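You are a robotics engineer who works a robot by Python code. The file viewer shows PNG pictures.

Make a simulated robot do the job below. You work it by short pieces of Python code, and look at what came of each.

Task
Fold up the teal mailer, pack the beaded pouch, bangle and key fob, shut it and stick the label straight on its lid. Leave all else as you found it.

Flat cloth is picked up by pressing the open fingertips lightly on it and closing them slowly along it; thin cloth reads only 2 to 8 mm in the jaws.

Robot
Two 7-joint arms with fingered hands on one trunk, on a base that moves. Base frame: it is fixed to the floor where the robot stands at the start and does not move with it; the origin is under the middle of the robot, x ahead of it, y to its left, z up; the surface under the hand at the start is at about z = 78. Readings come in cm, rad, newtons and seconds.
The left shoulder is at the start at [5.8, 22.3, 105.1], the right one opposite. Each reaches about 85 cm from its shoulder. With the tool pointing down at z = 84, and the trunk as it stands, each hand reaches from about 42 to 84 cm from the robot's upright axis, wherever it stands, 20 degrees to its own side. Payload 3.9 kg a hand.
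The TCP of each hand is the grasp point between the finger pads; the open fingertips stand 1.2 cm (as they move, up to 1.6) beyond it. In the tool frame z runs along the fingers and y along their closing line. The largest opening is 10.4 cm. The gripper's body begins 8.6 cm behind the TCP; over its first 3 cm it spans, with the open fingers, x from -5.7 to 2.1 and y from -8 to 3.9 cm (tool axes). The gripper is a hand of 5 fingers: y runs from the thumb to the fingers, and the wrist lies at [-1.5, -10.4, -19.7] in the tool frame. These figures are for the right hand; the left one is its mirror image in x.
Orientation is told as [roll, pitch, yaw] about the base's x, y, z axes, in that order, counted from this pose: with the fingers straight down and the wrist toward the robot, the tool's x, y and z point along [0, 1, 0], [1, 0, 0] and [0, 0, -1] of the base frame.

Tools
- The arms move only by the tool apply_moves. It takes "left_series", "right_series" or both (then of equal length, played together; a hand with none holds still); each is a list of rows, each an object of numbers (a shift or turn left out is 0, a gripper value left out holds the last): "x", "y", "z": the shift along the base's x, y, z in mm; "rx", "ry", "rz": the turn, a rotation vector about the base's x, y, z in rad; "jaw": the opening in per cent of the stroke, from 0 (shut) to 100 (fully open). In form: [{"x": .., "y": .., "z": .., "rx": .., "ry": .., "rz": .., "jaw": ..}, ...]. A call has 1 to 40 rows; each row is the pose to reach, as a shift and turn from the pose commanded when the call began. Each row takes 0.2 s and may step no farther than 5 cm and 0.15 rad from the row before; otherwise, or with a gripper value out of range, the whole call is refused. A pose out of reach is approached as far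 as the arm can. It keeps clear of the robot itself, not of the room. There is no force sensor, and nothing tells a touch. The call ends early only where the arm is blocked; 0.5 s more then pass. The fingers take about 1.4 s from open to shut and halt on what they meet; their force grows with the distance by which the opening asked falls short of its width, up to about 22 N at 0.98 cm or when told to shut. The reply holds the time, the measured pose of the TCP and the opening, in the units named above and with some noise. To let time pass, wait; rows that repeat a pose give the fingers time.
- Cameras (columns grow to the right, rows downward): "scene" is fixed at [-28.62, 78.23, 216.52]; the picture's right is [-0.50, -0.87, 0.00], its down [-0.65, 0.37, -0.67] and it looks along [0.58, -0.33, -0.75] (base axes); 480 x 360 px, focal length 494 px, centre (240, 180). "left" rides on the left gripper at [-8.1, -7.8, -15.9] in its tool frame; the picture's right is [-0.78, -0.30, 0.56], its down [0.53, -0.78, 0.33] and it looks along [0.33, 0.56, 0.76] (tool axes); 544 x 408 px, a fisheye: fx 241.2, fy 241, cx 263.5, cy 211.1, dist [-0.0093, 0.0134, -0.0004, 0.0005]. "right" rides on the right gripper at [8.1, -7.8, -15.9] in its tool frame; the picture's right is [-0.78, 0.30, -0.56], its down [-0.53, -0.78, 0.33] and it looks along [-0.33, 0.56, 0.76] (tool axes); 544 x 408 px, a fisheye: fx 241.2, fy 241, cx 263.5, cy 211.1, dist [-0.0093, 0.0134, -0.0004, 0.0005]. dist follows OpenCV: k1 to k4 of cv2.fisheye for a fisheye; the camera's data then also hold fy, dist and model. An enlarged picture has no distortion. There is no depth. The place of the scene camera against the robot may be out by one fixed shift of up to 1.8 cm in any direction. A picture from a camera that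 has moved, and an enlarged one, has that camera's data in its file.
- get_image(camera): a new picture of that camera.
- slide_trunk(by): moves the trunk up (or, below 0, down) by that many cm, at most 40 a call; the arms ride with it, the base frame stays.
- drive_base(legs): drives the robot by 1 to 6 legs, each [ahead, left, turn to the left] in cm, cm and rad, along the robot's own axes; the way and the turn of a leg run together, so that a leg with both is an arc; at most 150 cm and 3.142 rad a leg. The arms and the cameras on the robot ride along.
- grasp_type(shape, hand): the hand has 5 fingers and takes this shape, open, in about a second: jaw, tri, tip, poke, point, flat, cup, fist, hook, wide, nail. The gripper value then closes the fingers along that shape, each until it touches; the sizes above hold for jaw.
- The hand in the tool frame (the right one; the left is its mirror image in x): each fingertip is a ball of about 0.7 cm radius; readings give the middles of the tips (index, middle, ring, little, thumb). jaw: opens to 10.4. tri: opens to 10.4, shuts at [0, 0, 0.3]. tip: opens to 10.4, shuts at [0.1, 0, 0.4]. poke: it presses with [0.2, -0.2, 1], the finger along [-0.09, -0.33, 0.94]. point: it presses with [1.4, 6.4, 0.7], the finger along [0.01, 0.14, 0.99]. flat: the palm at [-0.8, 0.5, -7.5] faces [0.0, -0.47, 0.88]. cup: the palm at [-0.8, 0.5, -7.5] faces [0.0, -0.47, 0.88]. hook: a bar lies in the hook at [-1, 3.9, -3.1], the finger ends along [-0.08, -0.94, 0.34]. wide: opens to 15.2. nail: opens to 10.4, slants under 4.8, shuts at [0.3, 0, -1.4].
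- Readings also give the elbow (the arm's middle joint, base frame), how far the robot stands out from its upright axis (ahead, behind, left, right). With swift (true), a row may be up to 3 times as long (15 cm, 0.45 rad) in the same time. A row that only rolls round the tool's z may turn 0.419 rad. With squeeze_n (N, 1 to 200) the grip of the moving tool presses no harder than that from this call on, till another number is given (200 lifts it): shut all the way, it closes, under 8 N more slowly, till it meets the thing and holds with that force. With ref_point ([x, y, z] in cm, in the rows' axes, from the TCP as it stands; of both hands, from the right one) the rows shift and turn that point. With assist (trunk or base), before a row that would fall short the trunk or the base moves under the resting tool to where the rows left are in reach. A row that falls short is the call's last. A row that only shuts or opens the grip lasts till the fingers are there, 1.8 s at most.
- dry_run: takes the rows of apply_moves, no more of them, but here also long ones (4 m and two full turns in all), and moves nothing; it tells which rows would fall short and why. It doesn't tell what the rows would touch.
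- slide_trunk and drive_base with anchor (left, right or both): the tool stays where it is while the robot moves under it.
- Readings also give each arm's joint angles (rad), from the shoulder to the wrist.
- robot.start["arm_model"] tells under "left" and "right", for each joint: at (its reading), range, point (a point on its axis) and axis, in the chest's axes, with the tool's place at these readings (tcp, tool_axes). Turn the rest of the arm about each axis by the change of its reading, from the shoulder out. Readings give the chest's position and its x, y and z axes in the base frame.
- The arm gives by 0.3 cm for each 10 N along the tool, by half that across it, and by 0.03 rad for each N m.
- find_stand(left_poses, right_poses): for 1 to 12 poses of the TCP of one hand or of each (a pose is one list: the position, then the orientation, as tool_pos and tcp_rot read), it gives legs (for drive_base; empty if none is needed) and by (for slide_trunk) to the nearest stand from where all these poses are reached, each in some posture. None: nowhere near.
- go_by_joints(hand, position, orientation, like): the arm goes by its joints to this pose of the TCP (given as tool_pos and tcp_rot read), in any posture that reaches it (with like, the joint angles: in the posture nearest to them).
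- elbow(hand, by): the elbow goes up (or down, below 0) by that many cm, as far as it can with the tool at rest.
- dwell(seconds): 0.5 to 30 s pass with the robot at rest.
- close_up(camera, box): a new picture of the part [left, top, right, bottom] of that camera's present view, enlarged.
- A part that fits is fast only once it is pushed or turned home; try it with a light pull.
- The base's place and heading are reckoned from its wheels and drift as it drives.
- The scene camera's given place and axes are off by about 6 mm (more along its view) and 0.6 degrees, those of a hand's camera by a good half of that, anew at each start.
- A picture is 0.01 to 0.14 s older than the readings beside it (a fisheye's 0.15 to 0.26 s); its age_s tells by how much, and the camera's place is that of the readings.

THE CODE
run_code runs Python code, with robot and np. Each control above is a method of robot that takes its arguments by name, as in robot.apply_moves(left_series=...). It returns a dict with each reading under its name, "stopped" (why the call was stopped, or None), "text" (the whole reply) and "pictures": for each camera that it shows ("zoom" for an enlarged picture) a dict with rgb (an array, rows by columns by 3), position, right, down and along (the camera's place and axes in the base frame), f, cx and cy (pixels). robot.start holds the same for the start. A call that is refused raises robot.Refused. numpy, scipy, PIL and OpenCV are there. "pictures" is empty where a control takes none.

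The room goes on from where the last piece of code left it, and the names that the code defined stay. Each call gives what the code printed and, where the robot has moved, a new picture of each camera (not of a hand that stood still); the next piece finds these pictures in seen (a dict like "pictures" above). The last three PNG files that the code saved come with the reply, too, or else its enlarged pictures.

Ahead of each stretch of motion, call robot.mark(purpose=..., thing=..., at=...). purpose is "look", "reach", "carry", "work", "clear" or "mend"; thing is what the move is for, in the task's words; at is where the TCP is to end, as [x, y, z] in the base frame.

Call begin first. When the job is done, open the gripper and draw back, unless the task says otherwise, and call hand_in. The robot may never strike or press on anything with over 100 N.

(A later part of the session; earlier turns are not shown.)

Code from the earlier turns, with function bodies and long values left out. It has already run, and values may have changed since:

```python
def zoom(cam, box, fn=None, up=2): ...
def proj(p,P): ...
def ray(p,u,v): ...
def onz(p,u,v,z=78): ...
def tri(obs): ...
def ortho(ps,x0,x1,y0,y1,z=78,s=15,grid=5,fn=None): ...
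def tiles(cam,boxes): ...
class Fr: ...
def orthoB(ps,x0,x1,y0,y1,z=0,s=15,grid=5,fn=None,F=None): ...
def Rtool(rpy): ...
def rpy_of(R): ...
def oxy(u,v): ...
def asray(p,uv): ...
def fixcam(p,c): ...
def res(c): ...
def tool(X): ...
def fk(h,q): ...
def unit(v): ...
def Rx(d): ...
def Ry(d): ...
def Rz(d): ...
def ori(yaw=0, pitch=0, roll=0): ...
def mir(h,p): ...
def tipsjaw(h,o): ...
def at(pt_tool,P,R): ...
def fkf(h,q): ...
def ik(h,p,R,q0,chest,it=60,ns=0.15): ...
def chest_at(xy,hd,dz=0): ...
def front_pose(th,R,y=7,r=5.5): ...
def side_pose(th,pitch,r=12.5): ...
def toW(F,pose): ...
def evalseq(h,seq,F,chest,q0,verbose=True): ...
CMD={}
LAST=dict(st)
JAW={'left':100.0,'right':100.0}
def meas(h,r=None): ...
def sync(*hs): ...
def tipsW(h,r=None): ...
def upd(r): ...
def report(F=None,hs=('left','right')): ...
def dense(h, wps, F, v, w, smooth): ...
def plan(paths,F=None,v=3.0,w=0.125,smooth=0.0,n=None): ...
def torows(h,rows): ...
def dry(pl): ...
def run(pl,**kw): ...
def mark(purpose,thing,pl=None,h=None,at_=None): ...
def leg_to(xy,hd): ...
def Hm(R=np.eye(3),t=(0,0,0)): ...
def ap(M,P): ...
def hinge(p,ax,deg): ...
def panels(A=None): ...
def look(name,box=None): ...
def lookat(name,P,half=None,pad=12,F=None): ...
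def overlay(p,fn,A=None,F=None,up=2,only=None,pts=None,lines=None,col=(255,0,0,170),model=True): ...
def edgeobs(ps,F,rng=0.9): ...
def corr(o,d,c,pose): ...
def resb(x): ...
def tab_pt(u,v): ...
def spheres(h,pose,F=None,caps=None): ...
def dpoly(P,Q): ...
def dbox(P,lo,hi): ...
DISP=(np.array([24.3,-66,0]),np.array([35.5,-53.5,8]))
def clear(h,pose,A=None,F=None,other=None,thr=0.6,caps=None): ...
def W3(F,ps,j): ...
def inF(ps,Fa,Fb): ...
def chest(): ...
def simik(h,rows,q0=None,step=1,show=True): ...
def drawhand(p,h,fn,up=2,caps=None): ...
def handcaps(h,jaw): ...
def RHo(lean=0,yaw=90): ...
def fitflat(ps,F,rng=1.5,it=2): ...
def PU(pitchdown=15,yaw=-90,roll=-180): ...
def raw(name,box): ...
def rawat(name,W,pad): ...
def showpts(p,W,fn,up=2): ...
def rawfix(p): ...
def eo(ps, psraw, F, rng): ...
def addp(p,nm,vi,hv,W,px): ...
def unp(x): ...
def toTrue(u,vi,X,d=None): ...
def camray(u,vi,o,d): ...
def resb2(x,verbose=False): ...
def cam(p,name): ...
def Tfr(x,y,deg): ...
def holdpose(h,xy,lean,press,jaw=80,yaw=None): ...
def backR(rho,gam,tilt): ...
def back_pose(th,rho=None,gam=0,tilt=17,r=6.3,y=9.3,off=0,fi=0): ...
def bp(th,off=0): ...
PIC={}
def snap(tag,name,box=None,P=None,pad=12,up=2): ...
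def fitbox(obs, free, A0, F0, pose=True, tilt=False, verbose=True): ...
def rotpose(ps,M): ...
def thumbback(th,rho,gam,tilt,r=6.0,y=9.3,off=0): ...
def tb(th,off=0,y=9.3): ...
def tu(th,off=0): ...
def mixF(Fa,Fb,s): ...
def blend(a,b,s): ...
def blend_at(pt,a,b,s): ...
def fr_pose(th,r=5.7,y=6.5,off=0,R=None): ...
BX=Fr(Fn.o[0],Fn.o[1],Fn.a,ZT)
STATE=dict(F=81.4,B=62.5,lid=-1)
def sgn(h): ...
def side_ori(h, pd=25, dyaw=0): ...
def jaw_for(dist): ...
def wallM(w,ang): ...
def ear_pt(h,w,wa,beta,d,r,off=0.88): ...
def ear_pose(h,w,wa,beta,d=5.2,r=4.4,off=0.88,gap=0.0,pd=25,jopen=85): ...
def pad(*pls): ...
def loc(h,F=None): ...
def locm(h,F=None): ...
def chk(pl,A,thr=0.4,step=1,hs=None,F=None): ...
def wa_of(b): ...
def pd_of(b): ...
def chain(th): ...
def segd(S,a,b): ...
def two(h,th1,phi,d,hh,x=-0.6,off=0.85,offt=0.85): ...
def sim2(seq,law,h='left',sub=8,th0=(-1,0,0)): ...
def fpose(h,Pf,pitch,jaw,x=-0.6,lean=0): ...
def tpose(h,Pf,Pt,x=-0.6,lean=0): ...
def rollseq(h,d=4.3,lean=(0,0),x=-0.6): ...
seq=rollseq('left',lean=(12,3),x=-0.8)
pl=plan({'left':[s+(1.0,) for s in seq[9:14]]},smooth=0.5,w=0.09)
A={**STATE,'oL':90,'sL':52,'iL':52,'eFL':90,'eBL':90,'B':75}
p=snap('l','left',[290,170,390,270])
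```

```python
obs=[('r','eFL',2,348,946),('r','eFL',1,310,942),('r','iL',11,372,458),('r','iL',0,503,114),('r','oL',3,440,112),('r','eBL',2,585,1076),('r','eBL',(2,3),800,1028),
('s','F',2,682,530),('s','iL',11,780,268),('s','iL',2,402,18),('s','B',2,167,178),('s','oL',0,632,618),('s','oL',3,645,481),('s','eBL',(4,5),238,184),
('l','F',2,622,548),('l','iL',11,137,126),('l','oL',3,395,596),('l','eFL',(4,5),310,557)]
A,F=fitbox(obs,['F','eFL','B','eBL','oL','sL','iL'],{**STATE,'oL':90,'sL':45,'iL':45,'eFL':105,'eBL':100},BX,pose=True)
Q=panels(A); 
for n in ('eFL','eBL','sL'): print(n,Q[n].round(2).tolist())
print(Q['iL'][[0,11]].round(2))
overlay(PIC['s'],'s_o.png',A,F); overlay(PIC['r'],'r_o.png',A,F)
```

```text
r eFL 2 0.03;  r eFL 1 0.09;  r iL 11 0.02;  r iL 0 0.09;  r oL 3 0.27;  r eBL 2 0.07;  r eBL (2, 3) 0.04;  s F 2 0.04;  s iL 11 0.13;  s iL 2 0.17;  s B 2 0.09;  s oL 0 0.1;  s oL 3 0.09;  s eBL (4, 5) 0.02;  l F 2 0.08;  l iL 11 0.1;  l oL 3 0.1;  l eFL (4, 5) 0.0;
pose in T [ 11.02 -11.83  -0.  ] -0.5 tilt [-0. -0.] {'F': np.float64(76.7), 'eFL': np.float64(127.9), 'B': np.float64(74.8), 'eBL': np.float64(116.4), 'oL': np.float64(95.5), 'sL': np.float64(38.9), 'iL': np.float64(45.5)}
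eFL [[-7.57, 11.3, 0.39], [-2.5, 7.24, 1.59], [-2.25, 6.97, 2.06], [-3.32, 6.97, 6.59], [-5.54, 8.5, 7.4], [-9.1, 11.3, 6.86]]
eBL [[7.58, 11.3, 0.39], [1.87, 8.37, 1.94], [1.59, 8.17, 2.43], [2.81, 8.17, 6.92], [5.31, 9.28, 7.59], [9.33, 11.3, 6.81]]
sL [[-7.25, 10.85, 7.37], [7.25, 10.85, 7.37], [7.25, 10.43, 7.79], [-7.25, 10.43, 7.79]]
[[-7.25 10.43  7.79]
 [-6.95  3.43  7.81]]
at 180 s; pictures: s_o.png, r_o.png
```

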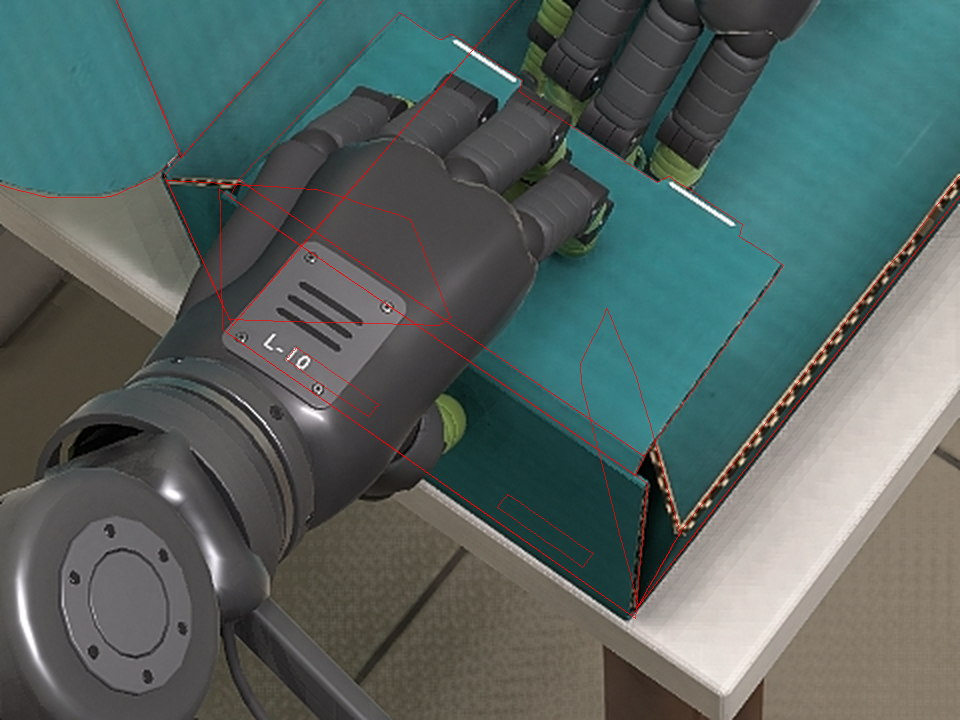

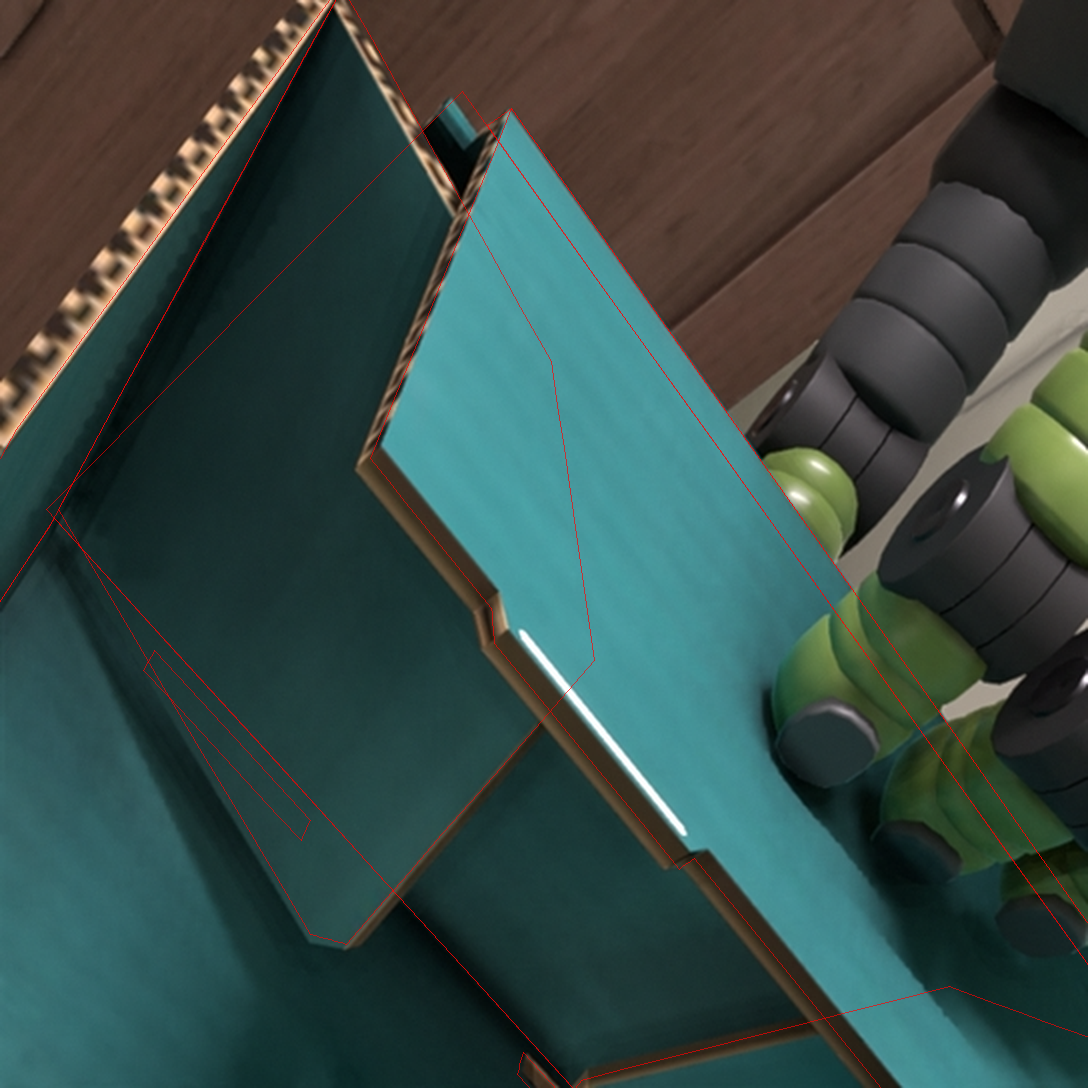

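```python
BX=F
ps,pi=tpose('left',*two('left',87,93,4.0,5.2),x=-0.8,lean=4); print(ps[0].round(2),pi,ps[2],loc('left')[0].round(2),locm('left')[0].round(2))
l0=loc('left'); mid=blend(l0,ps,0.5); mid=(mid[0]+np.array([0,-0.15,0.2]),mid[1],(JAW['left']+ps[2])/2,0.3)
pl=plan({'left':[mid,ps+(0.3,)]},smooth=0.5,w=0.05); print(len(pl['left']))
mark('mend','teal mailer: let the left ears spring back under the inner wall',pl,'left'); r=run(pl); report()
A2={**A,'oL':88,'sL':46,'iL':46,'eFL':90,'eBL':90}
p=snap('s','scene',[185,270,255,340]); overlay(p,'s_o.png',A2)
p=snap('r','right',[230,40,390,200]); overlay(p,'r_o.png',A2)
p=look('left',[250,130,410,290]); PIC['l']=p; overlay(p,'l_o.png',A2)
```

```text
[-1.08 10.23  7.22] 35.018980698734346 45.290270922859825 [-1.39  9.41  6.46] [-1.23  9.61  7.39]
6
t 181.3 stopped None
left tcp [-1.06 10.06  7.33] err [ 0.01 -0.17  0.12] [-0.001 -0.005  0.004] open 4.63 jaw q [ 0.81  0.47 -0.3   1.58  1.76 -1.42 -1.04] elbow [-28.  37.   5.]
   tips [[-1.63, 7.43, 8.6], [0.04, 7.41, 8.83], [1.68, 7.65, 9.22], [3.15, 8.2, 10.52], [-1.05, 12.46, 5.25]]
right tcp [-0.04 -4.51  1.29] err [-0.18 -0.    0.92] [ 0.003 -0.009 -0.006] open 8.12 jaw q [ 1.29  0.58 -1.11  1.63  1.51 -1.18 -0.71] elbow [-20. -38.  15.]
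   tips [[-0.51, 0.26, 0.88], [1.06, 0.3, 1.12], [2.72, 0.36, 1.68], [4.07, 0.5, 3.28], [0.13, -9.41, 1.01]]
at 181 s; pictures: scene, left, r.png, r_o.png, l_o.png
```

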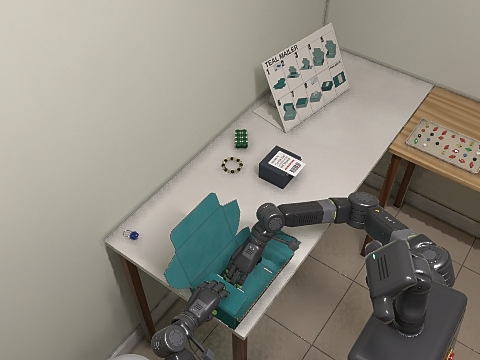

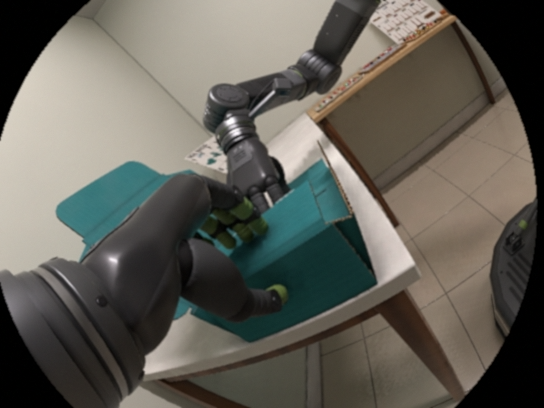

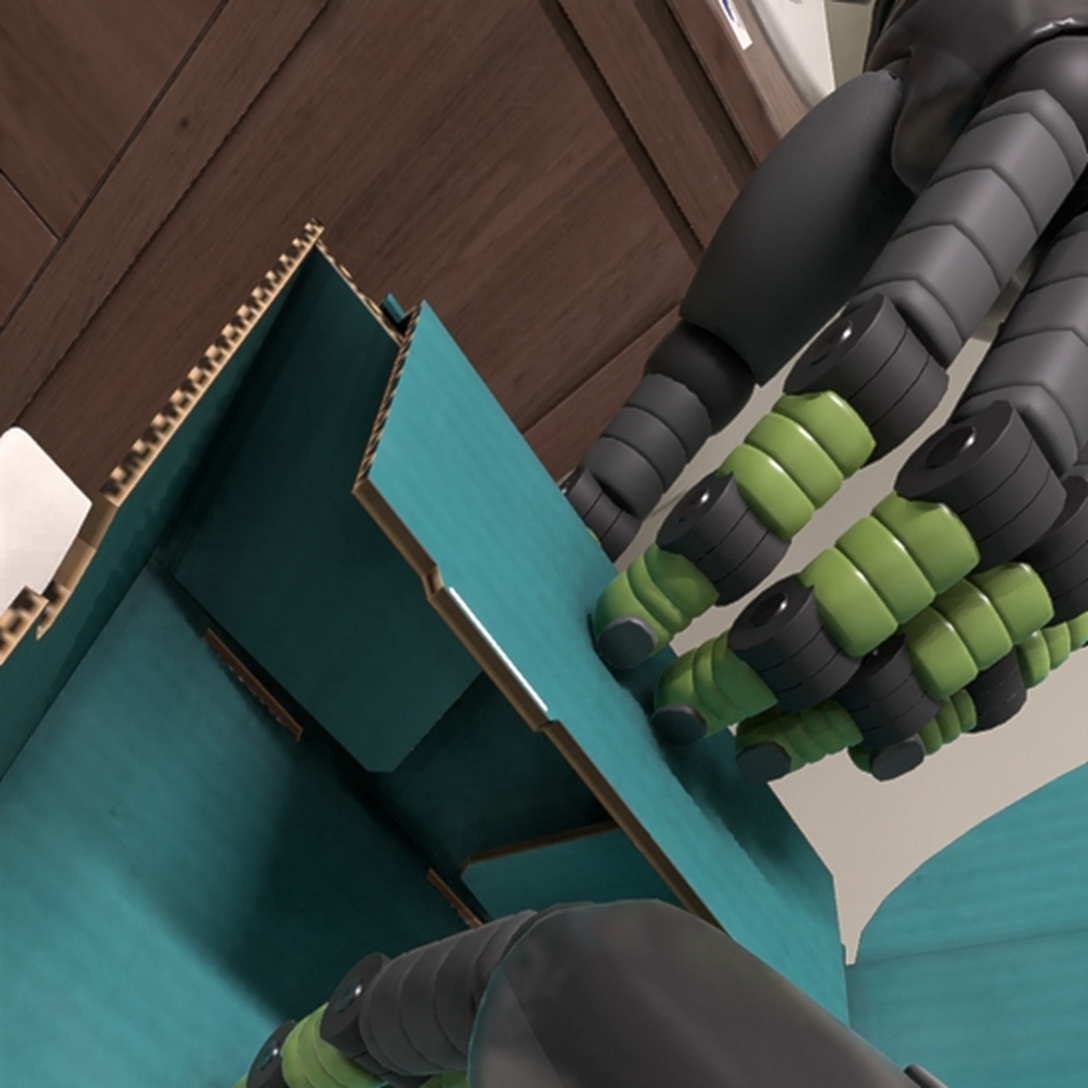

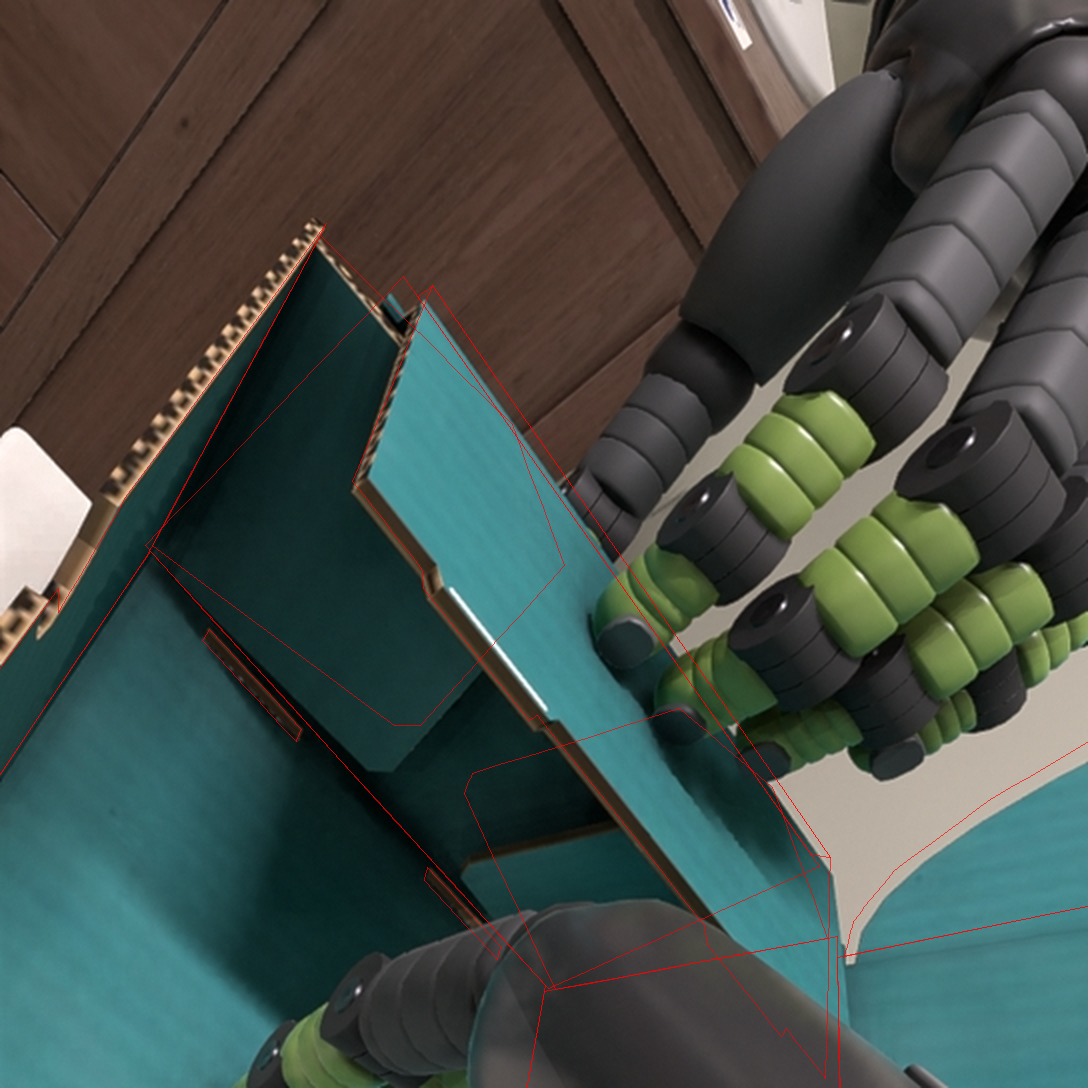

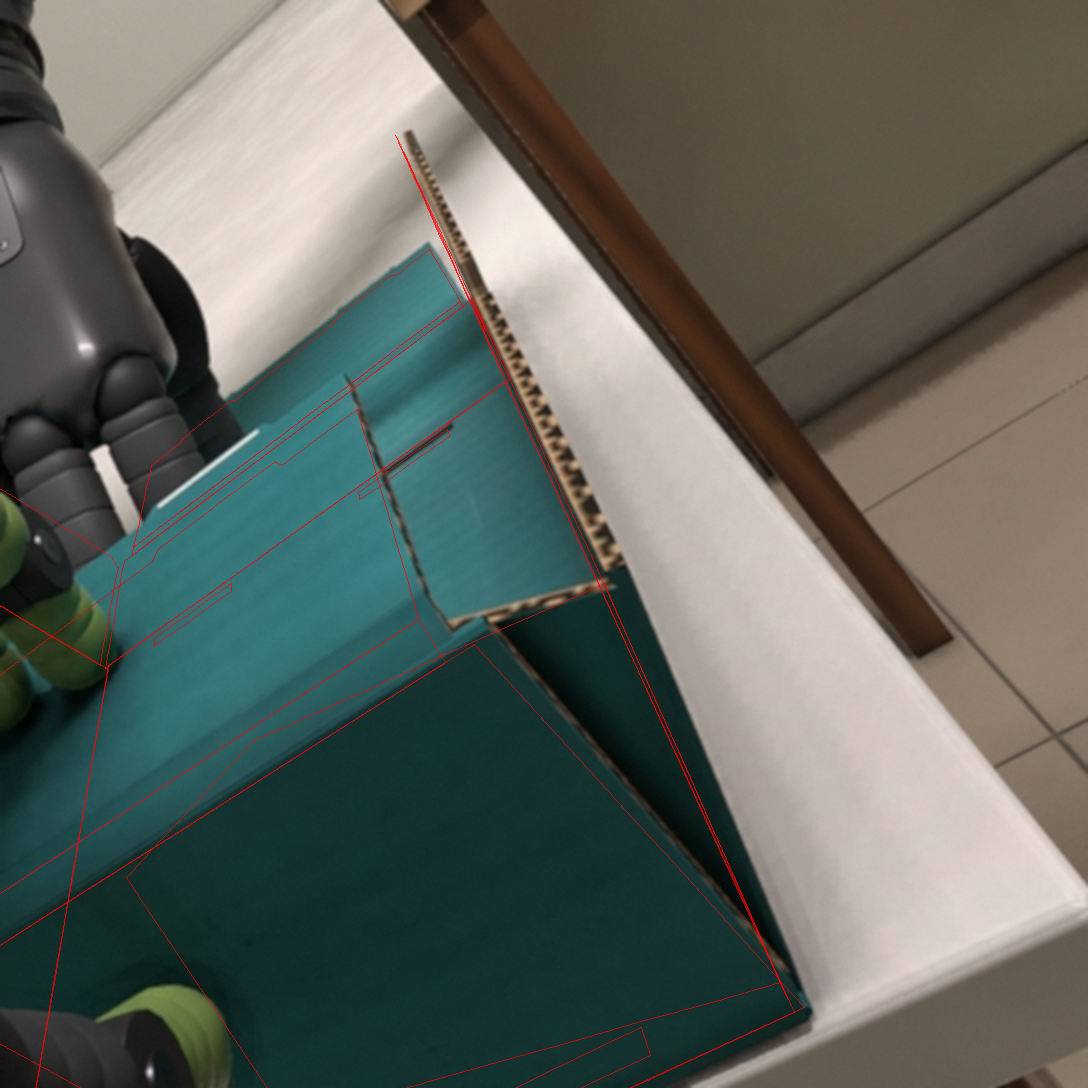

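```python
obs=[('r','eFL',2,393,770),('r','eFL',1,367,770),('r','iL',11,360,486),('r','iL',0,420,302),('r','eBL',2,470,862),('r','eBL',(2,3),600,828),('r','F',2,316,222),('r','B',2,845,945),('r','iL',1,835,877),
('l','F',2,618,568),('l','iL',11,347,376),('l','oL',3,490,622),('l','eFL',(4,5),455,624),('l','oL',0,808,1022)]
A3,F3=fitbox(obs,['F','eFL','B','eBL','oL','sL','iL'],{**A2,'eFL':103,'eBL':108},BX,pose=True)
Q=panels(A3); 
for n in ('eFL','eBL','sL'): print(n,Q[n].round(2).tolist())
print(Q['iL'][[0,11]].round(2))
overlay(PIC['s'],'s_o.png',A3,F3); overlay(PIC['r'],'r_o.png',A3,F3)
```

```text
r eFL 2 0.06;  r eFL 1 0.1;  r iL 11 0.05;  r iL 0 0.09;  r eBL 2 0.03;  r eBL (2, 3) 0.04;  r F 2 0.11;  r B 2 0.13;  r iL 1 0.11;  l F 2 0.04;  l iL 11 0.07;  l oL 3 0.26;  l eFL (4, 5) 0.03;  l oL 0 0.1;
pose in T [ 10.94 -11.81  -0.  ] -1.0 tilt [-0. -0.] {'F': np.float64(75.2), 'eFL': np.float64(108.9), 'B': np.float64(73.0), 'eBL': np.float64(112.1), 'oL': np.float64(93.2), 'sL': np.float64(43.7), 'iL': np.float64(40.1)}
eFL [[-7.58, 11.3, 0.39], [-1.54, 9.16, 1.99], [-1.23, 9.01, 2.48], [-2.42, 9.01, 6.98], [-5.04, 9.82, 7.63], [-9.28, 11.3, 6.82]]
eBL [[7.59, 11.3, 0.39], [1.74, 8.82, 2.17], [1.45, 8.65, 2.67], [2.81, 8.65, 7.12], [5.41, 9.59, 7.69], [9.53, 11.3, 6.75]]
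sL [[-7.25, 11.14, 7.39], [7.25, 11.14, 7.39], [7.25, 10.71, 7.8], [-7.25, 10.71, 7.8]]
[[-7.25 10.71  7.8 ]
 [-6.95  3.71  8.17]]
at 181 s; pictures: s_o.png, r_o.png
```

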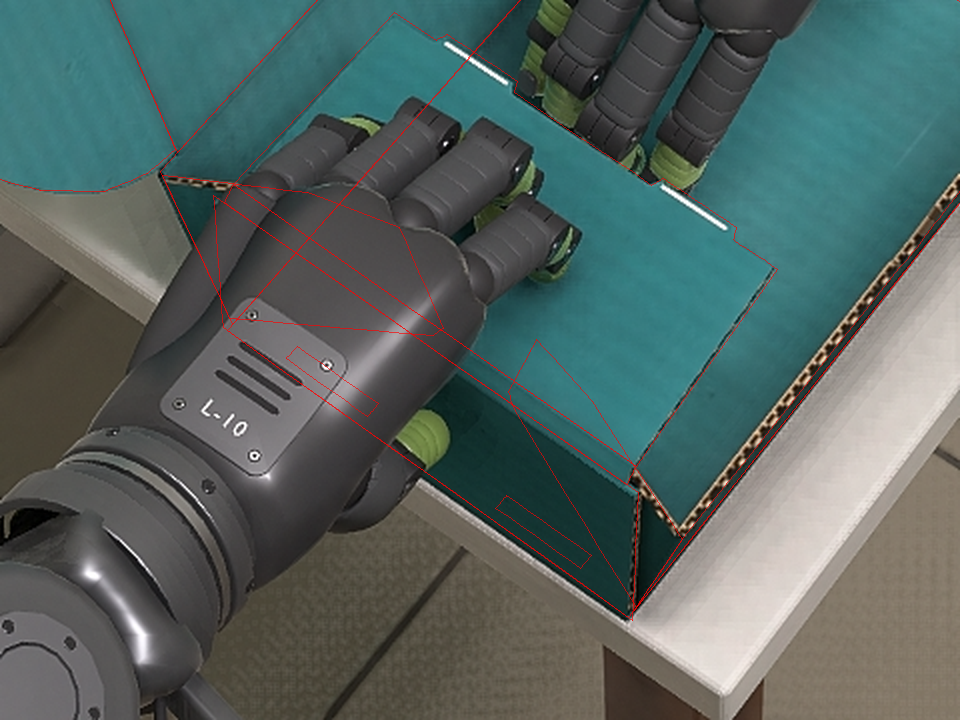

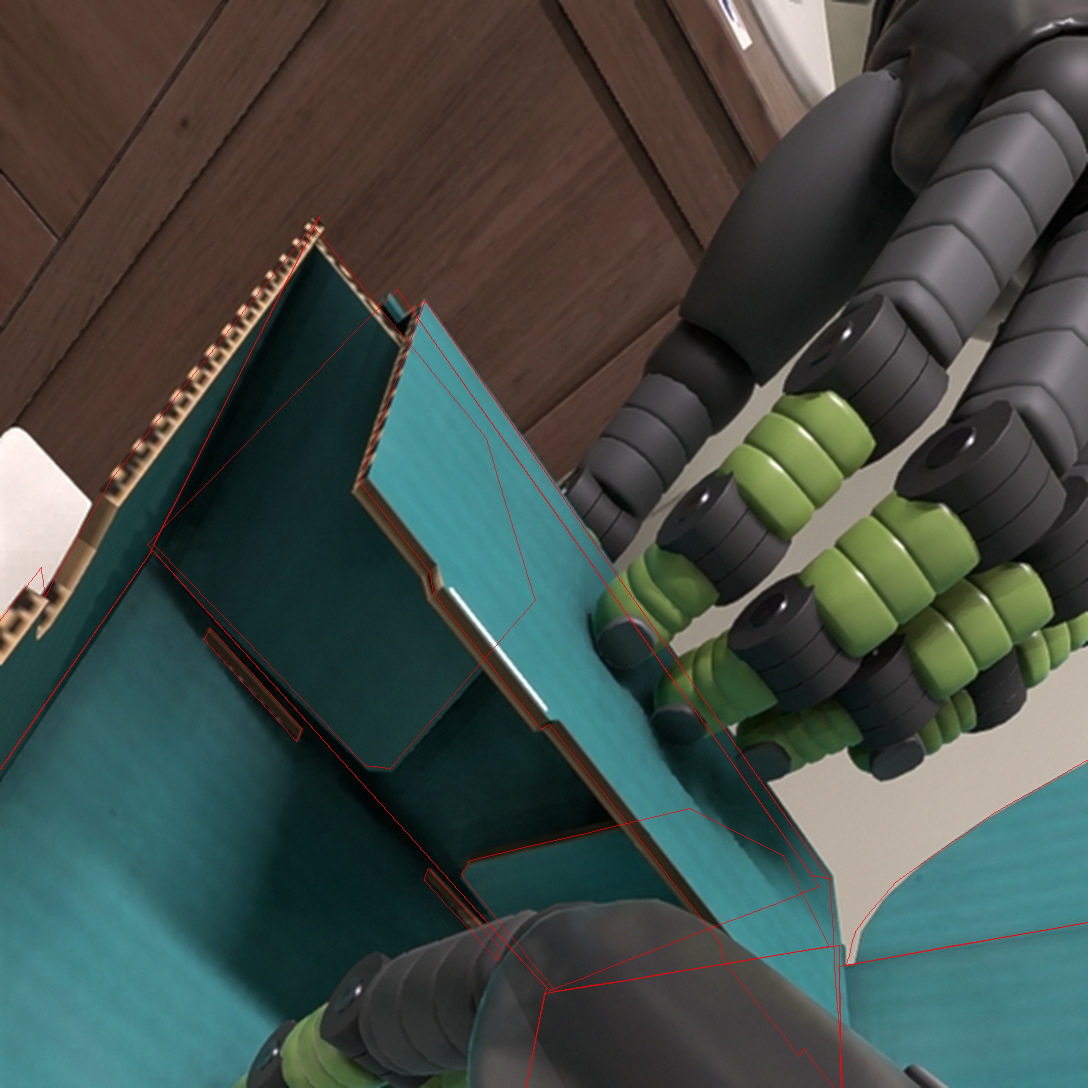

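```python
BX=F3
wps=[tpose('left',*two('left',t1,ph,d,5.2),x=-0.8,lean=ln)[0]+(0.7,) for t1,ph,d,ln in ((86,80,3.8,6),(83,66,3.9,8),(80,56,4.0,10))]
pl=plan({'left':wps},smooth=0.5,w=0.07); print(len(pl['left']))
mark('mend','teal mailer: lift the left inner wall off the ears',pl,'left'); r=run(pl); report()
A2={**A3,'oL':80,'sL':28,'iL':28,'eFL':88,'eBL':88}
p=snap('s','scene',[185,270,255,340]); overlay(p,'s_o.png',A2)
p=snap('r','right',[220,20,420,220]); overlay(p,'r_o.png',A2)
p=look('left',[250,130,430,310]); PIC['l']=p; overlay(p,'l_o.png',A2)
```

```text
9
t 183.6 stopped None
left tcp [-0.99 12.06  8.01] err [ 0.12  0.03 -0.28] [0.004 0.001 0.001] open 5.34 jaw q [ 0.59  0.32 -0.03  1.46  2.08 -1.4  -1.36] elbow [-32.  33.  -1.]
   tips [[-1.53, 10.18, 10.92], [0.23, 10.47, 11.06], [1.68, 11.05, 11.27], [3.1, 12.3, 12.09], [-0.87, 13.16, 4.73]]
right tcp [ 0.19 -4.34  1.3 ] err [-0.07  0.19  0.93] [ 0.003 -0.009 -0.006] open 8.15 jaw q [ 1.29  0.58 -1.11  1.63  1.51 -1.18 -0.71] elbow [-20. -38.  15.]
   tips [[-0.45, 0.52, 0.91], [1.24, 0.48, 1.13], [2.9, 0.55, 1.69], [4.26, 0.71, 3.29], [0.34, -9.43, 1.01]]
at 184 s; pictures: scene, left, r.png, r_o.png, l_o.png
```

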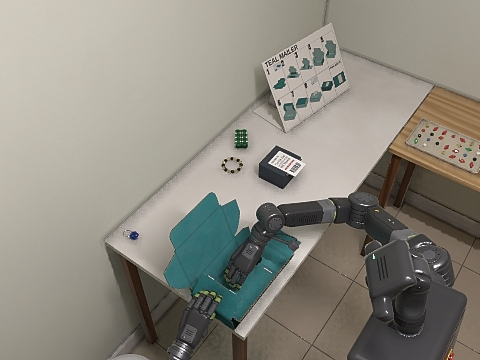

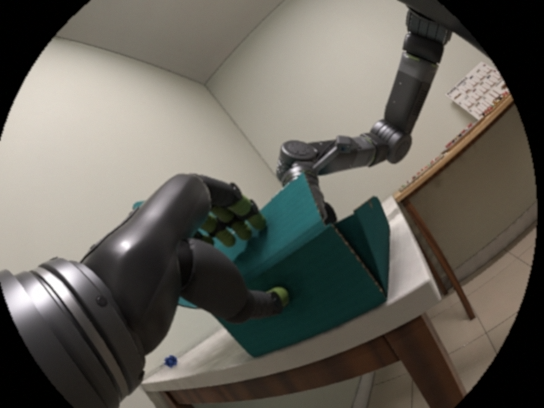

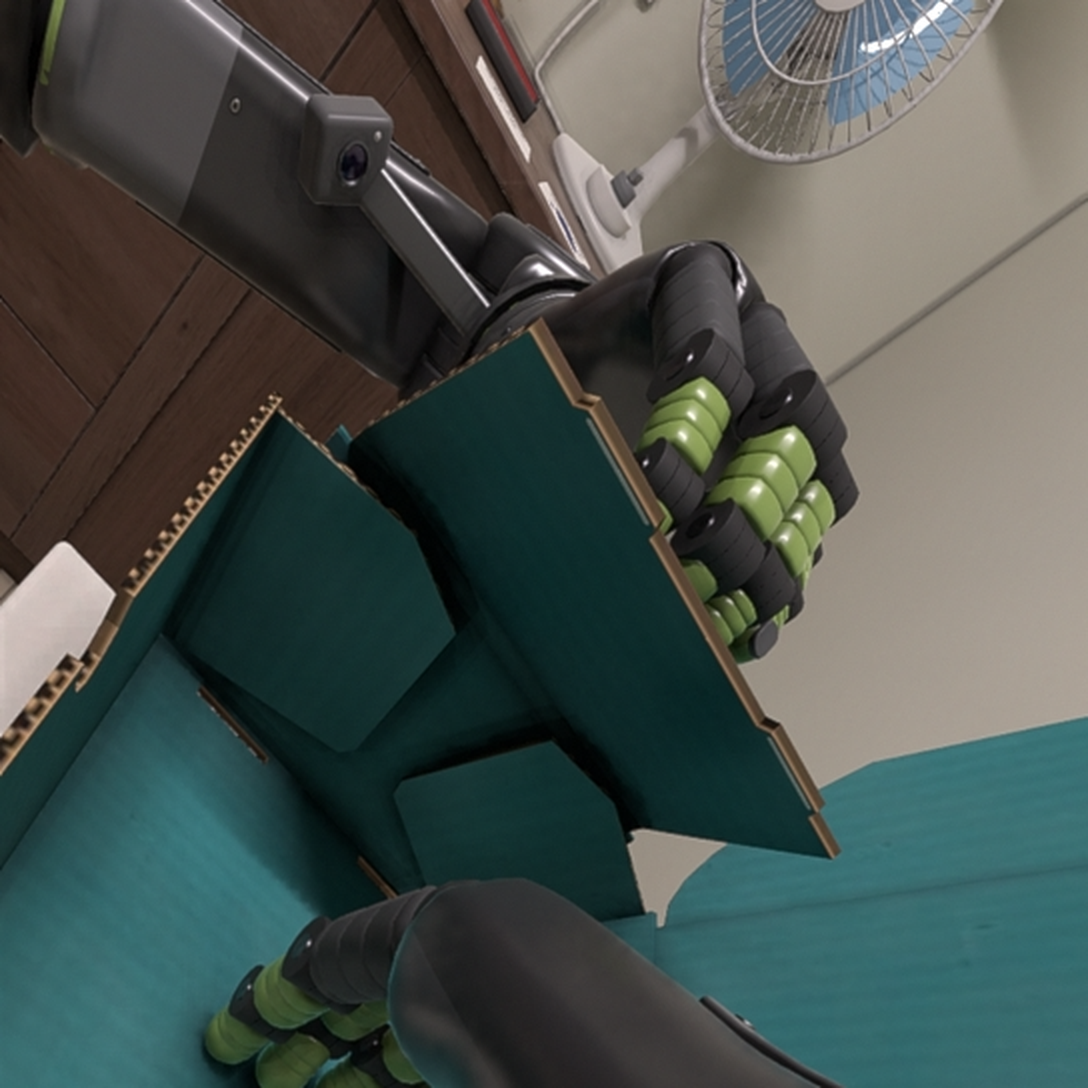

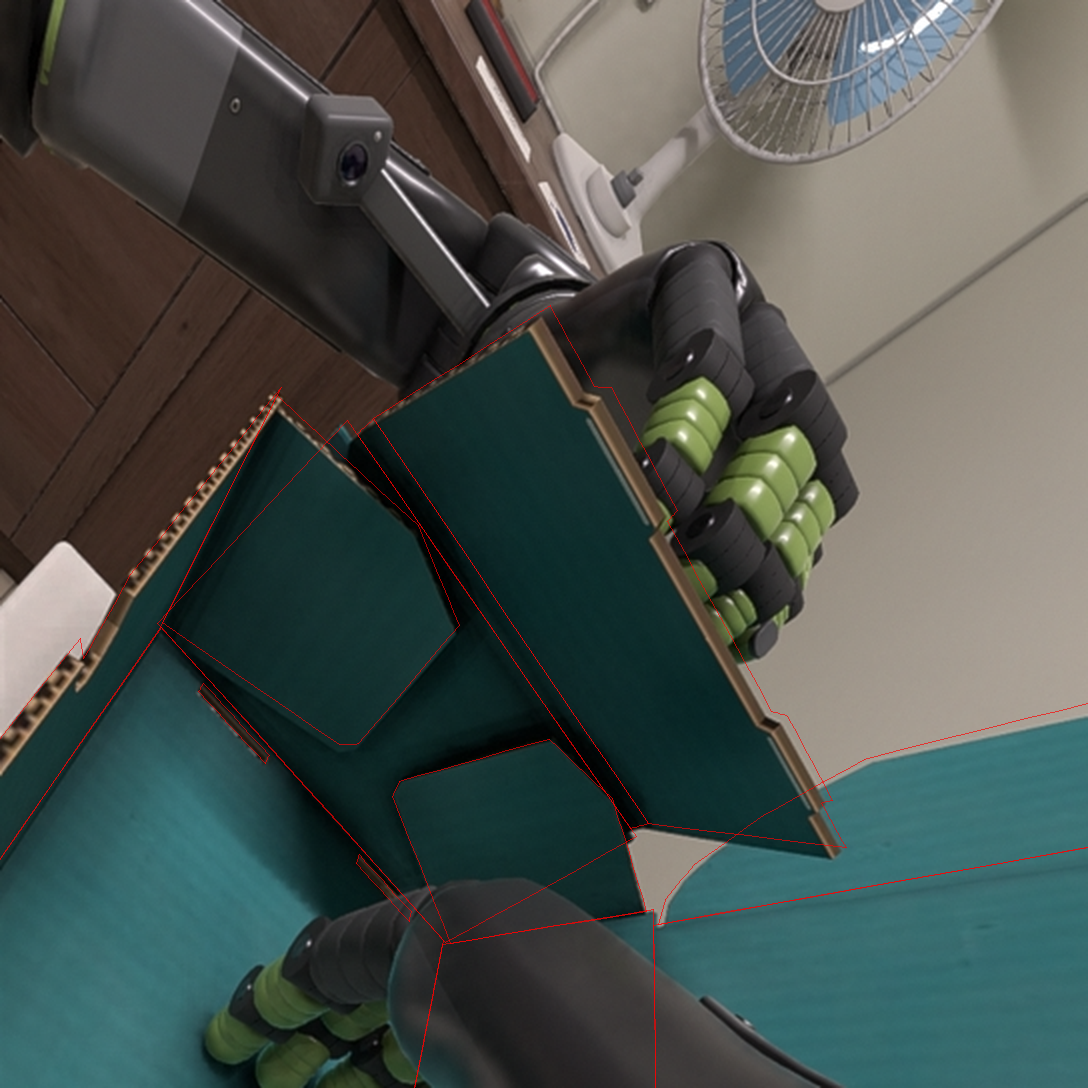

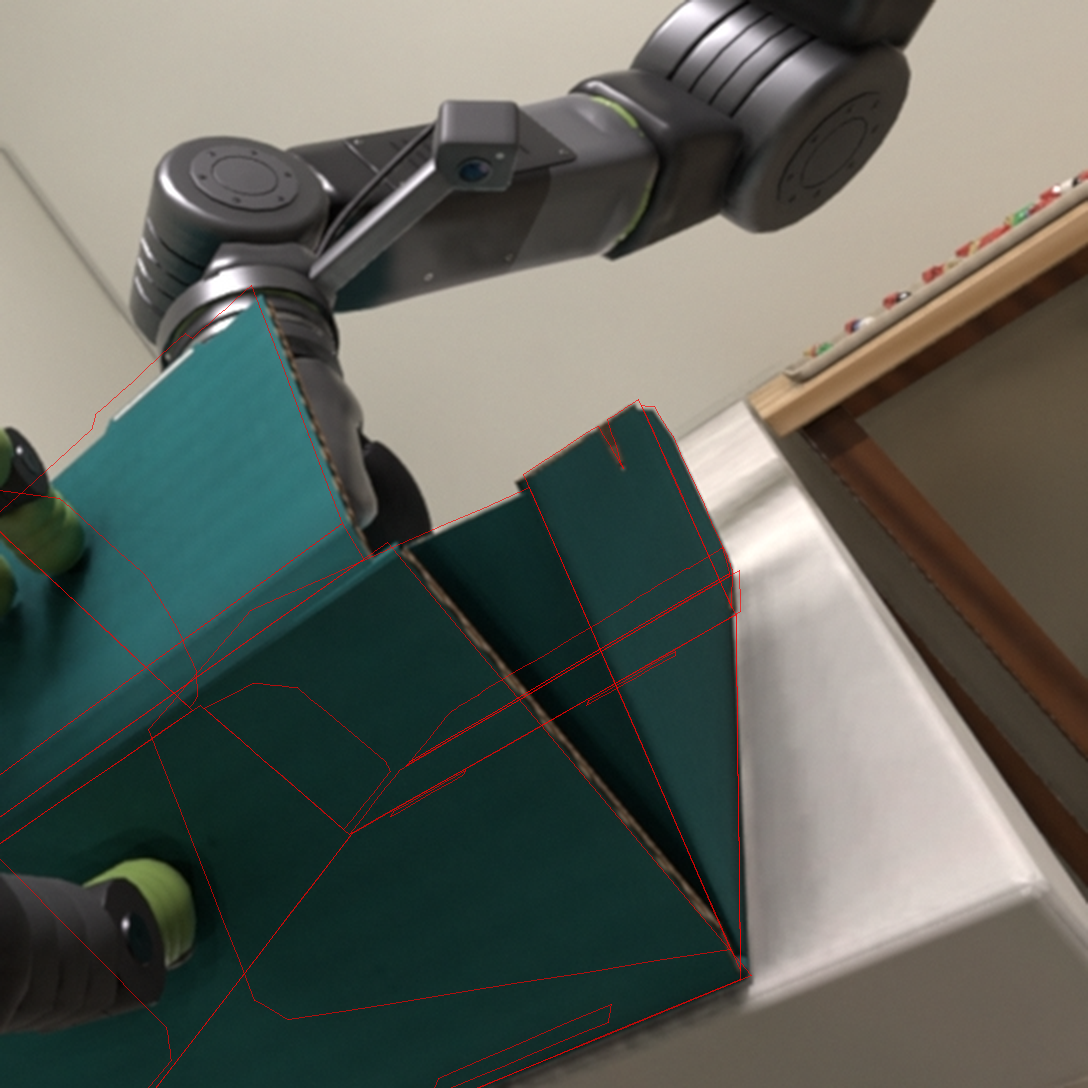

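```python
print(DISP)
DISP=((21.0,-66.0,0),(35.5,-53.5,8.3))
STATE.update(F=75,eFL=89,B=72,eBL=89,lid=2,oL=53,sL=24,iL=24)
rel=[tpose('left',*two('left',t1,ph,4.1,5.0),x=-0.8,lean=10)[0]+(1.3,) for t1,ph in ((68,50),(56,46))]
rel+=[fpose('left',np.array([18.6,11.4]),76,58,-0.8,10)+(1.6,)]
for s in rel: print(s[0].round(1),round(s[2]))
holdL=holdpose('left',(0.3,2.6),7,0.85,jaw=80)
print(holdL[0],(tipsjaw('left',8.3)@holdL[1].T+holdL[0]).round(1))
for t1,ph in ((45,40),(53,48),(62,52)):
    print(clear('left',W3(BX,holdL,80),{**STATE,'oL':t1,'sL':ph/2,'iL':ph/2,'eFR':150,'eBR':150,'B':90},thr=1.5))
up=np.array([0,0,1.0])
wl=rel+[fpose('left',np.array([19.0,16.5]),55,66,-0.8,8),fpose('left',np.array([14.0,19.5]),28,74,-0.5,7),fpose('left',np.array([4.0,17.5]),8,80,0,7),(holdL[0]+up*11,holdL[1],80),(holdL[0]+up*2.0,holdL[1],80,2.2),(holdL[0]+up*0.9,holdL[1],80,0.9),(holdL[0],holdL[1],80,0.5)]
plL=plan({'left':wl},smooth=0.9,w=0.12); print(len(plL['left']))
r0=locm('right'); e0=ear_pose('right','F',75,0,r=4.7,off=2.0)
wr=[(r0[0]+up*1.2,r0[1],80,1.6),(r0[0]+np.array([-0.5,-1.5,8.5]),blend(r0,e0,0.08)[1],80),(np.array([-6,-11,14.5]),blend(r0,e0,0.4)[1],82),(np.array([-15.5,-16.5,12.5]),blend(r0,e0,0.8)[1],85),(e0[0]+np.array([-0.8,0,3.0]),blend(r0,e0,0.97)[1],85,2.0),e0+(1.5,)]
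plR=plan({'right':wr},smooth=1.0,w=0.135); print(len(plR['right']),e0[0].round(1))
k=7
pl=pad(plL,{'right':[(*CMD['right'],JAW['right'])]*k+plR['right']})
for t1,ph in ((45,40),(62,52)):
    print('--',t1); chk({h:x[7:] for h,x in pl.items()},{**STATE,'oL':t1,'sL':ph/2,'iL':ph/2},thr=0.8)
simik('left',pl['left']); simik('right',pl['right']);
```

```text
(array([ 24.3, -66. ,   0. ]), array([ 35.5, -53.5,   8. ]))
[-1.1 13.9  8. ] 55
[-1.1 15.6  7.4] 55
[-1.1 19.8  7.9] 58
[0.3   2.6   0.375] [[-0.3 -2.3  0.1]
 [ 1.4 -2.3  0.2]
 [ 3.1 -2.3  0.8]
 [ 4.3 -2.1  2.7]
 [ 0.3  7.5  0.1]]
['table:td -0.7', 'apron:td 1.3', 'base:f0d -0.9']
['table:td -0.7', 'apron:td 1.3', 'base:f0d -0.9']
['table:td -0.7', 'apron:td 1.3', 'base:f0d -0.9', 'iL:flange -0.4']
29
20 [-15.8 -16.8   4.3]
-- 45
0 left ['iL:f0d -0.1']
0 right ['table:td 0.1', 'base:td -0.1']
1 left ['iL:f0d 0.2']
18 left ['base:td 0.6']
19 left ['table:td 0.0', 'base:td -0.1']
19 right ['table:f3d 0.4']
20 left ['table:td -0.5', 'base:td -0.7']
20 right ['table:f3d 0.4']
21 left ['table:td -0.7', 'base:f0d -0.9']
21 right ['table:f3d 0.4']
-- 62
0 right ['table:td 0.1', 'base:td -0.1']
11 left ['iL:td 0.6']
18 left ['base:td 0.6', 'iL:flange 0.6']
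19 left ['table:td 0.0', 'base:td -0.1', 'iL:flange 0.1']
19 right ['table:f3d 0.4']
20 left ['table:td -0.5', 'base:td -0.7', 'iL:flange -0.2']
20 right ['table:f3d 0.4']
21 left ['table:td -0.7', 'base:f0d -0.9', 'iL:flange -0.4']
21 right ['table:f3d 0.4']
simik left worst margin,row,joint,err (np.float64(0.37), 5, 6, np.float64(0.0)) end q [ 1.23  0.46 -1.04  1.57  1.43 -1.23 -0.72]
simik right worst margin,row,joint,err (np.float64(-9.69), 28, 3, np.float64(9.69)) end q [ 2.26  1.71 -2.57  2.41  2.78 -0.02 -0.45]
at 184 s; pictures: none, as the robot has not moved
```

```python
ch=chest(); q=np.array(LAST['right_joint angles'])
for i,x in enumerate(plR['right']):
    q,e,P=ik('right',x[0],x[1],q,ch,it=14,ns=0.1); print(i,round(e,2),q.round(2),BX.l(P[3]).round(0),BX.l(P[5]).round(0),np.linalg.norm(P[5]-P[1]).round(0))
dry(pl)
```

```text
0 0.0 [ 1.29  0.57 -1.12  1.62  1.52 -1.18 -0.72] [-20. -38.  15.] [ -1. -15.  21.] 46.0
1 0.0 [ 1.32  0.58 -1.1   1.64  1.54 -1.2  -0.68] [-19. -39.  16.] [ -1. -16.  23.] 46.0
2 0.0 [ 1.35  0.6  -1.07  1.65  1.58 -1.22 -0.62] [-19. -39.  17.] [ -1. -17.  25.] 46.0
3 0.0 [ 1.37  0.62 -1.04  1.67  1.63 -1.24 -0.56] [-20. -40.  18.] [ -1. -18.  27.] 45.0
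4 0.0 [ 1.37  0.67 -1.    1.71  1.67 -1.23 -0.47] [-20. -41.  18.] [ -2. -20.  29.] 44.0
5 0.0 [ 1.34  0.74 -0.96  1.77  1.71 -1.2  -0.37] [-22. -43.  18.] [ -3. -22.  29.] 43.0
6 0.0 [ 1.3   0.81 -0.92  1.83  1.75 -1.16 -0.26] [-24. -45.  18.] [ -4. -24.  29.] 42.0
7 0.0 [ 1.26  0.88 -0.88  1.89  1.79 -1.11 -0.15] [-25. -47.  18.] [ -6. -26.  29.] 40.0
8 0.0 [ 1.21  0.96 -0.84  1.95  1.82 -1.04 -0.05] [-28. -48.  18.] [ -8. -28.  29.] 39.0
9 0.0 [ 1.13  1.06 -0.8   2.03  1.84 -0.96  0.04] [-30. -50.  18.] [-10. -30.  28.] 37.0
10 0.0 [ 1.04  1.16 -0.77  2.11  1.87 -0.85  0.12] [-34. -52.  19.] [-12. -31.  26.] 35.0
11 0.0 [ 0.94  1.27 -0.74  2.18  1.91 -0.72  0.18] [-37. -53.  20.] [-15. -33.  25.] 33.0
12 0.0 [ 0.82  1.39 -0.71  2.25  1.98 -0.58  0.21] [-40. -55.  22.] [-18. -34.  24.] 31.0
13 0.0 [ 0.71  1.53 -0.71  2.32  2.12 -0.41  0.17] [-43. -55.  25.] [-20. -35.  22.] 29.0
14 0.0 [ 0.66  1.62 -0.79  2.37  2.34 -0.26  0.01] [-44. -55.  28.] [-23. -36.  20.] 28.0
15 0.0 [ 0.76  1.65 -1.01  2.39  2.58 -0.15 -0.21] [-45. -55.  28.] [-24. -36.  18.] 27.0
16 0.21 [ 1.22  1.64 -1.56  2.4   2.86 -0.07 -0.49] [-46. -55.  27.] [-26. -36.  16.] 27.0
17 0.02 [ 2.08  1.65 -2.48  2.39  2.86 -0.04 -0.5 ] [-46. -55.  25.] [-26. -35.  14.] 27.0
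18 5.24 [ 2.21  1.68 -2.57  2.4   2.86 -0.02 -0.52] [-47. -55.  24.] [-26. -35.  14.] 27.0
19 9.59 [ 2.26  1.71 -2.57  2.41  2.83 -0.02 -0.49] [-48. -55.  24.] [-26. -36.  15.] 26.0
dry 29 every row is in reach
left fingertips at the last pose, as now bent (base frame): [[40.2, 40.4, 77.9], [41.8, 41.1, 78.1], [43.2, 41.8, 78.7], [44.6, 42.2, 80.1], [38.0, 47.0, 78.0]]
right fingertips at the last pose, as now bent (base frame): [[36.4, 22.0, 82.9], [36.7, 21.3, 81.3], [37.2, 20.4, 79.9], [38.1, 18.5, 79.3], [27.5, 17.6, 82.4]]
at 184 s; pictures: scene
```

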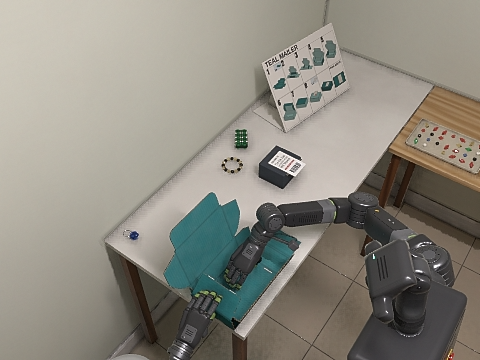

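```python
def swivel(h,q,dz):
    ch=chest(); cp,cR=ch; pp,RR,P,A=fkf(h,q); p=cR@pp+cp; R=cR@RR; z0=(cR@P[3]+cp)[2]; q=np.array(q,float)
    for k in range(200):
        pp,RR,P,A=fkf(h,q); z=(cR@P[3]+cp)[2]; d=z0+dz-z
        if abs(d)<0.2: break
        J=np.r_[np.cross(A,pp-P).T/30,A.T]; n=np.linalg.svd(J)[2][-1]
        z1=(cR@fkf(h,q+n*0.01)[2][3]+cp)[2]; q=q+n*0.03*np.sign((z1-z)*d); q,_,_=ik(h,p,R,q,ch,it=4,ns=0)
    return q
def trace(h,rows,q0=None,step=1):
    ch=chest(); q=np.array(LAST[h+'_joint angles'] if q0 is None else q0)
    for i,x in enumerate(rows):
        q,e,P=ik(h,x[0],x[1],q,ch,it=14,ns=0.1)
        if i%step==0 or i==len(rows)-1: print(i,round(e,2),q.round(2),'el',BX.l(P[3]).round(0),'wr',BX.l(P[5]).round(0),np.linalg.norm(P[5]-P[1]).round(0))
    return q
for dz in (-8,-12):
    print(dz); q=swivel('right',LAST['right_joint angles'],dz); q=trace('right',plR['right'],q,3)
```

```text
-8
0 0.0 [ 1.02  0.37 -0.67  1.62  1.24 -1.5  -0.78] el [-21. -33.   8.] wr [ -1. -15.  21.] 46.0
3 0.0 [ 1.14  0.45 -0.66  1.67  1.39 -1.52 -0.57] el [-20. -35.  11.] wr [ -1. -18.  27.] 45.0
6 0.0 [ 1.08  0.62 -0.56  1.83  1.55 -1.42 -0.24] el [-23. -41.  12.] wr [ -4. -24.  29.] 42.0
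9 0.0 [ 0.87  0.83 -0.4   2.03  1.66 -1.24  0.1 ] el [-30. -46.  11.] wr [-10. -30.  28.] 37.0
12 0.0 [ 0.4   1.06 -0.11  2.25  1.72 -0.94  0.36] el [-40. -51.  12.] wr [-18. -34.  24.] 31.0
15 0.0 [-0.19  1.03  0.27  2.39  1.65 -0.73  0.57] el [-50. -51.  11.] wr [-24. -36.  18.] 27.0
18 0.0 [-0.32  0.88  0.21  2.36  1.51 -0.65  0.63] el [-53. -48.   8.] wr [-26. -35.  12.] 28.0
19 0.0 [-0.31  0.86  0.19  2.34  1.51 -0.65  0.62] el [-54. -48.   7.] wr [-26. -35.  11.] 28.0
-12
0 0.0 [ 0.9   0.17 -0.39  1.62  1.   -1.74 -0.9 ] el [-23. -27.   4.] wr [ -1. -15.  21.] 46.0
3 0.0 [ 1.04  0.3  -0.45  1.67  1.23 -1.71 -0.62] el [-20. -31.   8.] wr [ -1. -18.  27.] 45.0
6 0.0 [ 1.    0.49 -0.39  1.83  1.44 -1.59 -0.25] el [-23. -37.   9.] wr [ -4. -24.  29.] 42.0
9 0.0 [ 0.8   0.68 -0.24  2.03  1.57 -1.41  0.11] el [-29. -43.   7.] wr [-10. -30.  28.] 37.0
12 0.0 [ 0.39  0.83  0.03  2.25  1.61 -1.18  0.39] el [-39. -47.   6.] wr [-18. -34.  24.] 31.0
15 0.0 [-0.07  0.76  0.31  2.39  1.55 -1.03  0.58] el [-49. -46.   4.] wr [-24. -36.  18.] 27.0
18 0.0 [-0.23  0.62  0.29  2.36  1.45 -0.94  0.59] el [-54. -42.   2.] wr [-26. -35.  12.] 28.0
19 0.0 [-0.23  0.6   0.27  2.34  1.44 -0.93  0.58] el [-54. -42.   2.] wr [-26. -35.  11.] 28.0
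at 184 s; pictures: none, as the robot has not moved
```

```python
pl=plan({'left':rel},smooth=0.6,w=0.1); print(len(pl['left']))
mark('clear','teal mailer: left side wall',pl,'left'); r=run(pl)
mark('reach','teal mailer: front right ear',at_=CMD['right'][0]); r=upd(robot.elbow(hand='right',by=-9)); report()
p=snap('s','scene',[165,230,295,360]); overlay(p,'s_o.png',STATE)
p=snap('r','right',[180,0,420,240]); overlay(p,'r_o.png',STATE)
```

```text
10
t 187.1 stopped None
left tcp [-0.93 19.8   7.56] err [ 0.18 -0.01 -0.31] [ 0.    -0.002  0.003] open 5.92 jaw q [ 0.6   0.36  0.1   1.24  2.26 -1.58 -1.46] elbow [-32.  34.  -0.]
   tips [[-1.47, 18.45, 11.05], [0.23, 18.66, 11.05], [1.83, 19.37, 11.31], [3.03, 20.69, 11.86], [-0.9, 20.45, 3.94]]
right tcp [ 0.18 -4.31  1.29] err [-0.08  0.22  0.92] [ 0.001 -0.009 -0.007] open 8.16 jaw q [ 1.    0.36 -0.63  1.63  1.21 -1.53 -0.79] elbow [-22. -33.   7.]
   tips [[-0.37, 0.4, 0.94], [1.24, 0.51, 1.11], [2.9, 0.58, 1.67], [4.25, 0.74, 3.27], [0.32, -9.41, 1.01]]
at 187 s; pictures: scene, left, s_o.png, r.png, r_o.png
```

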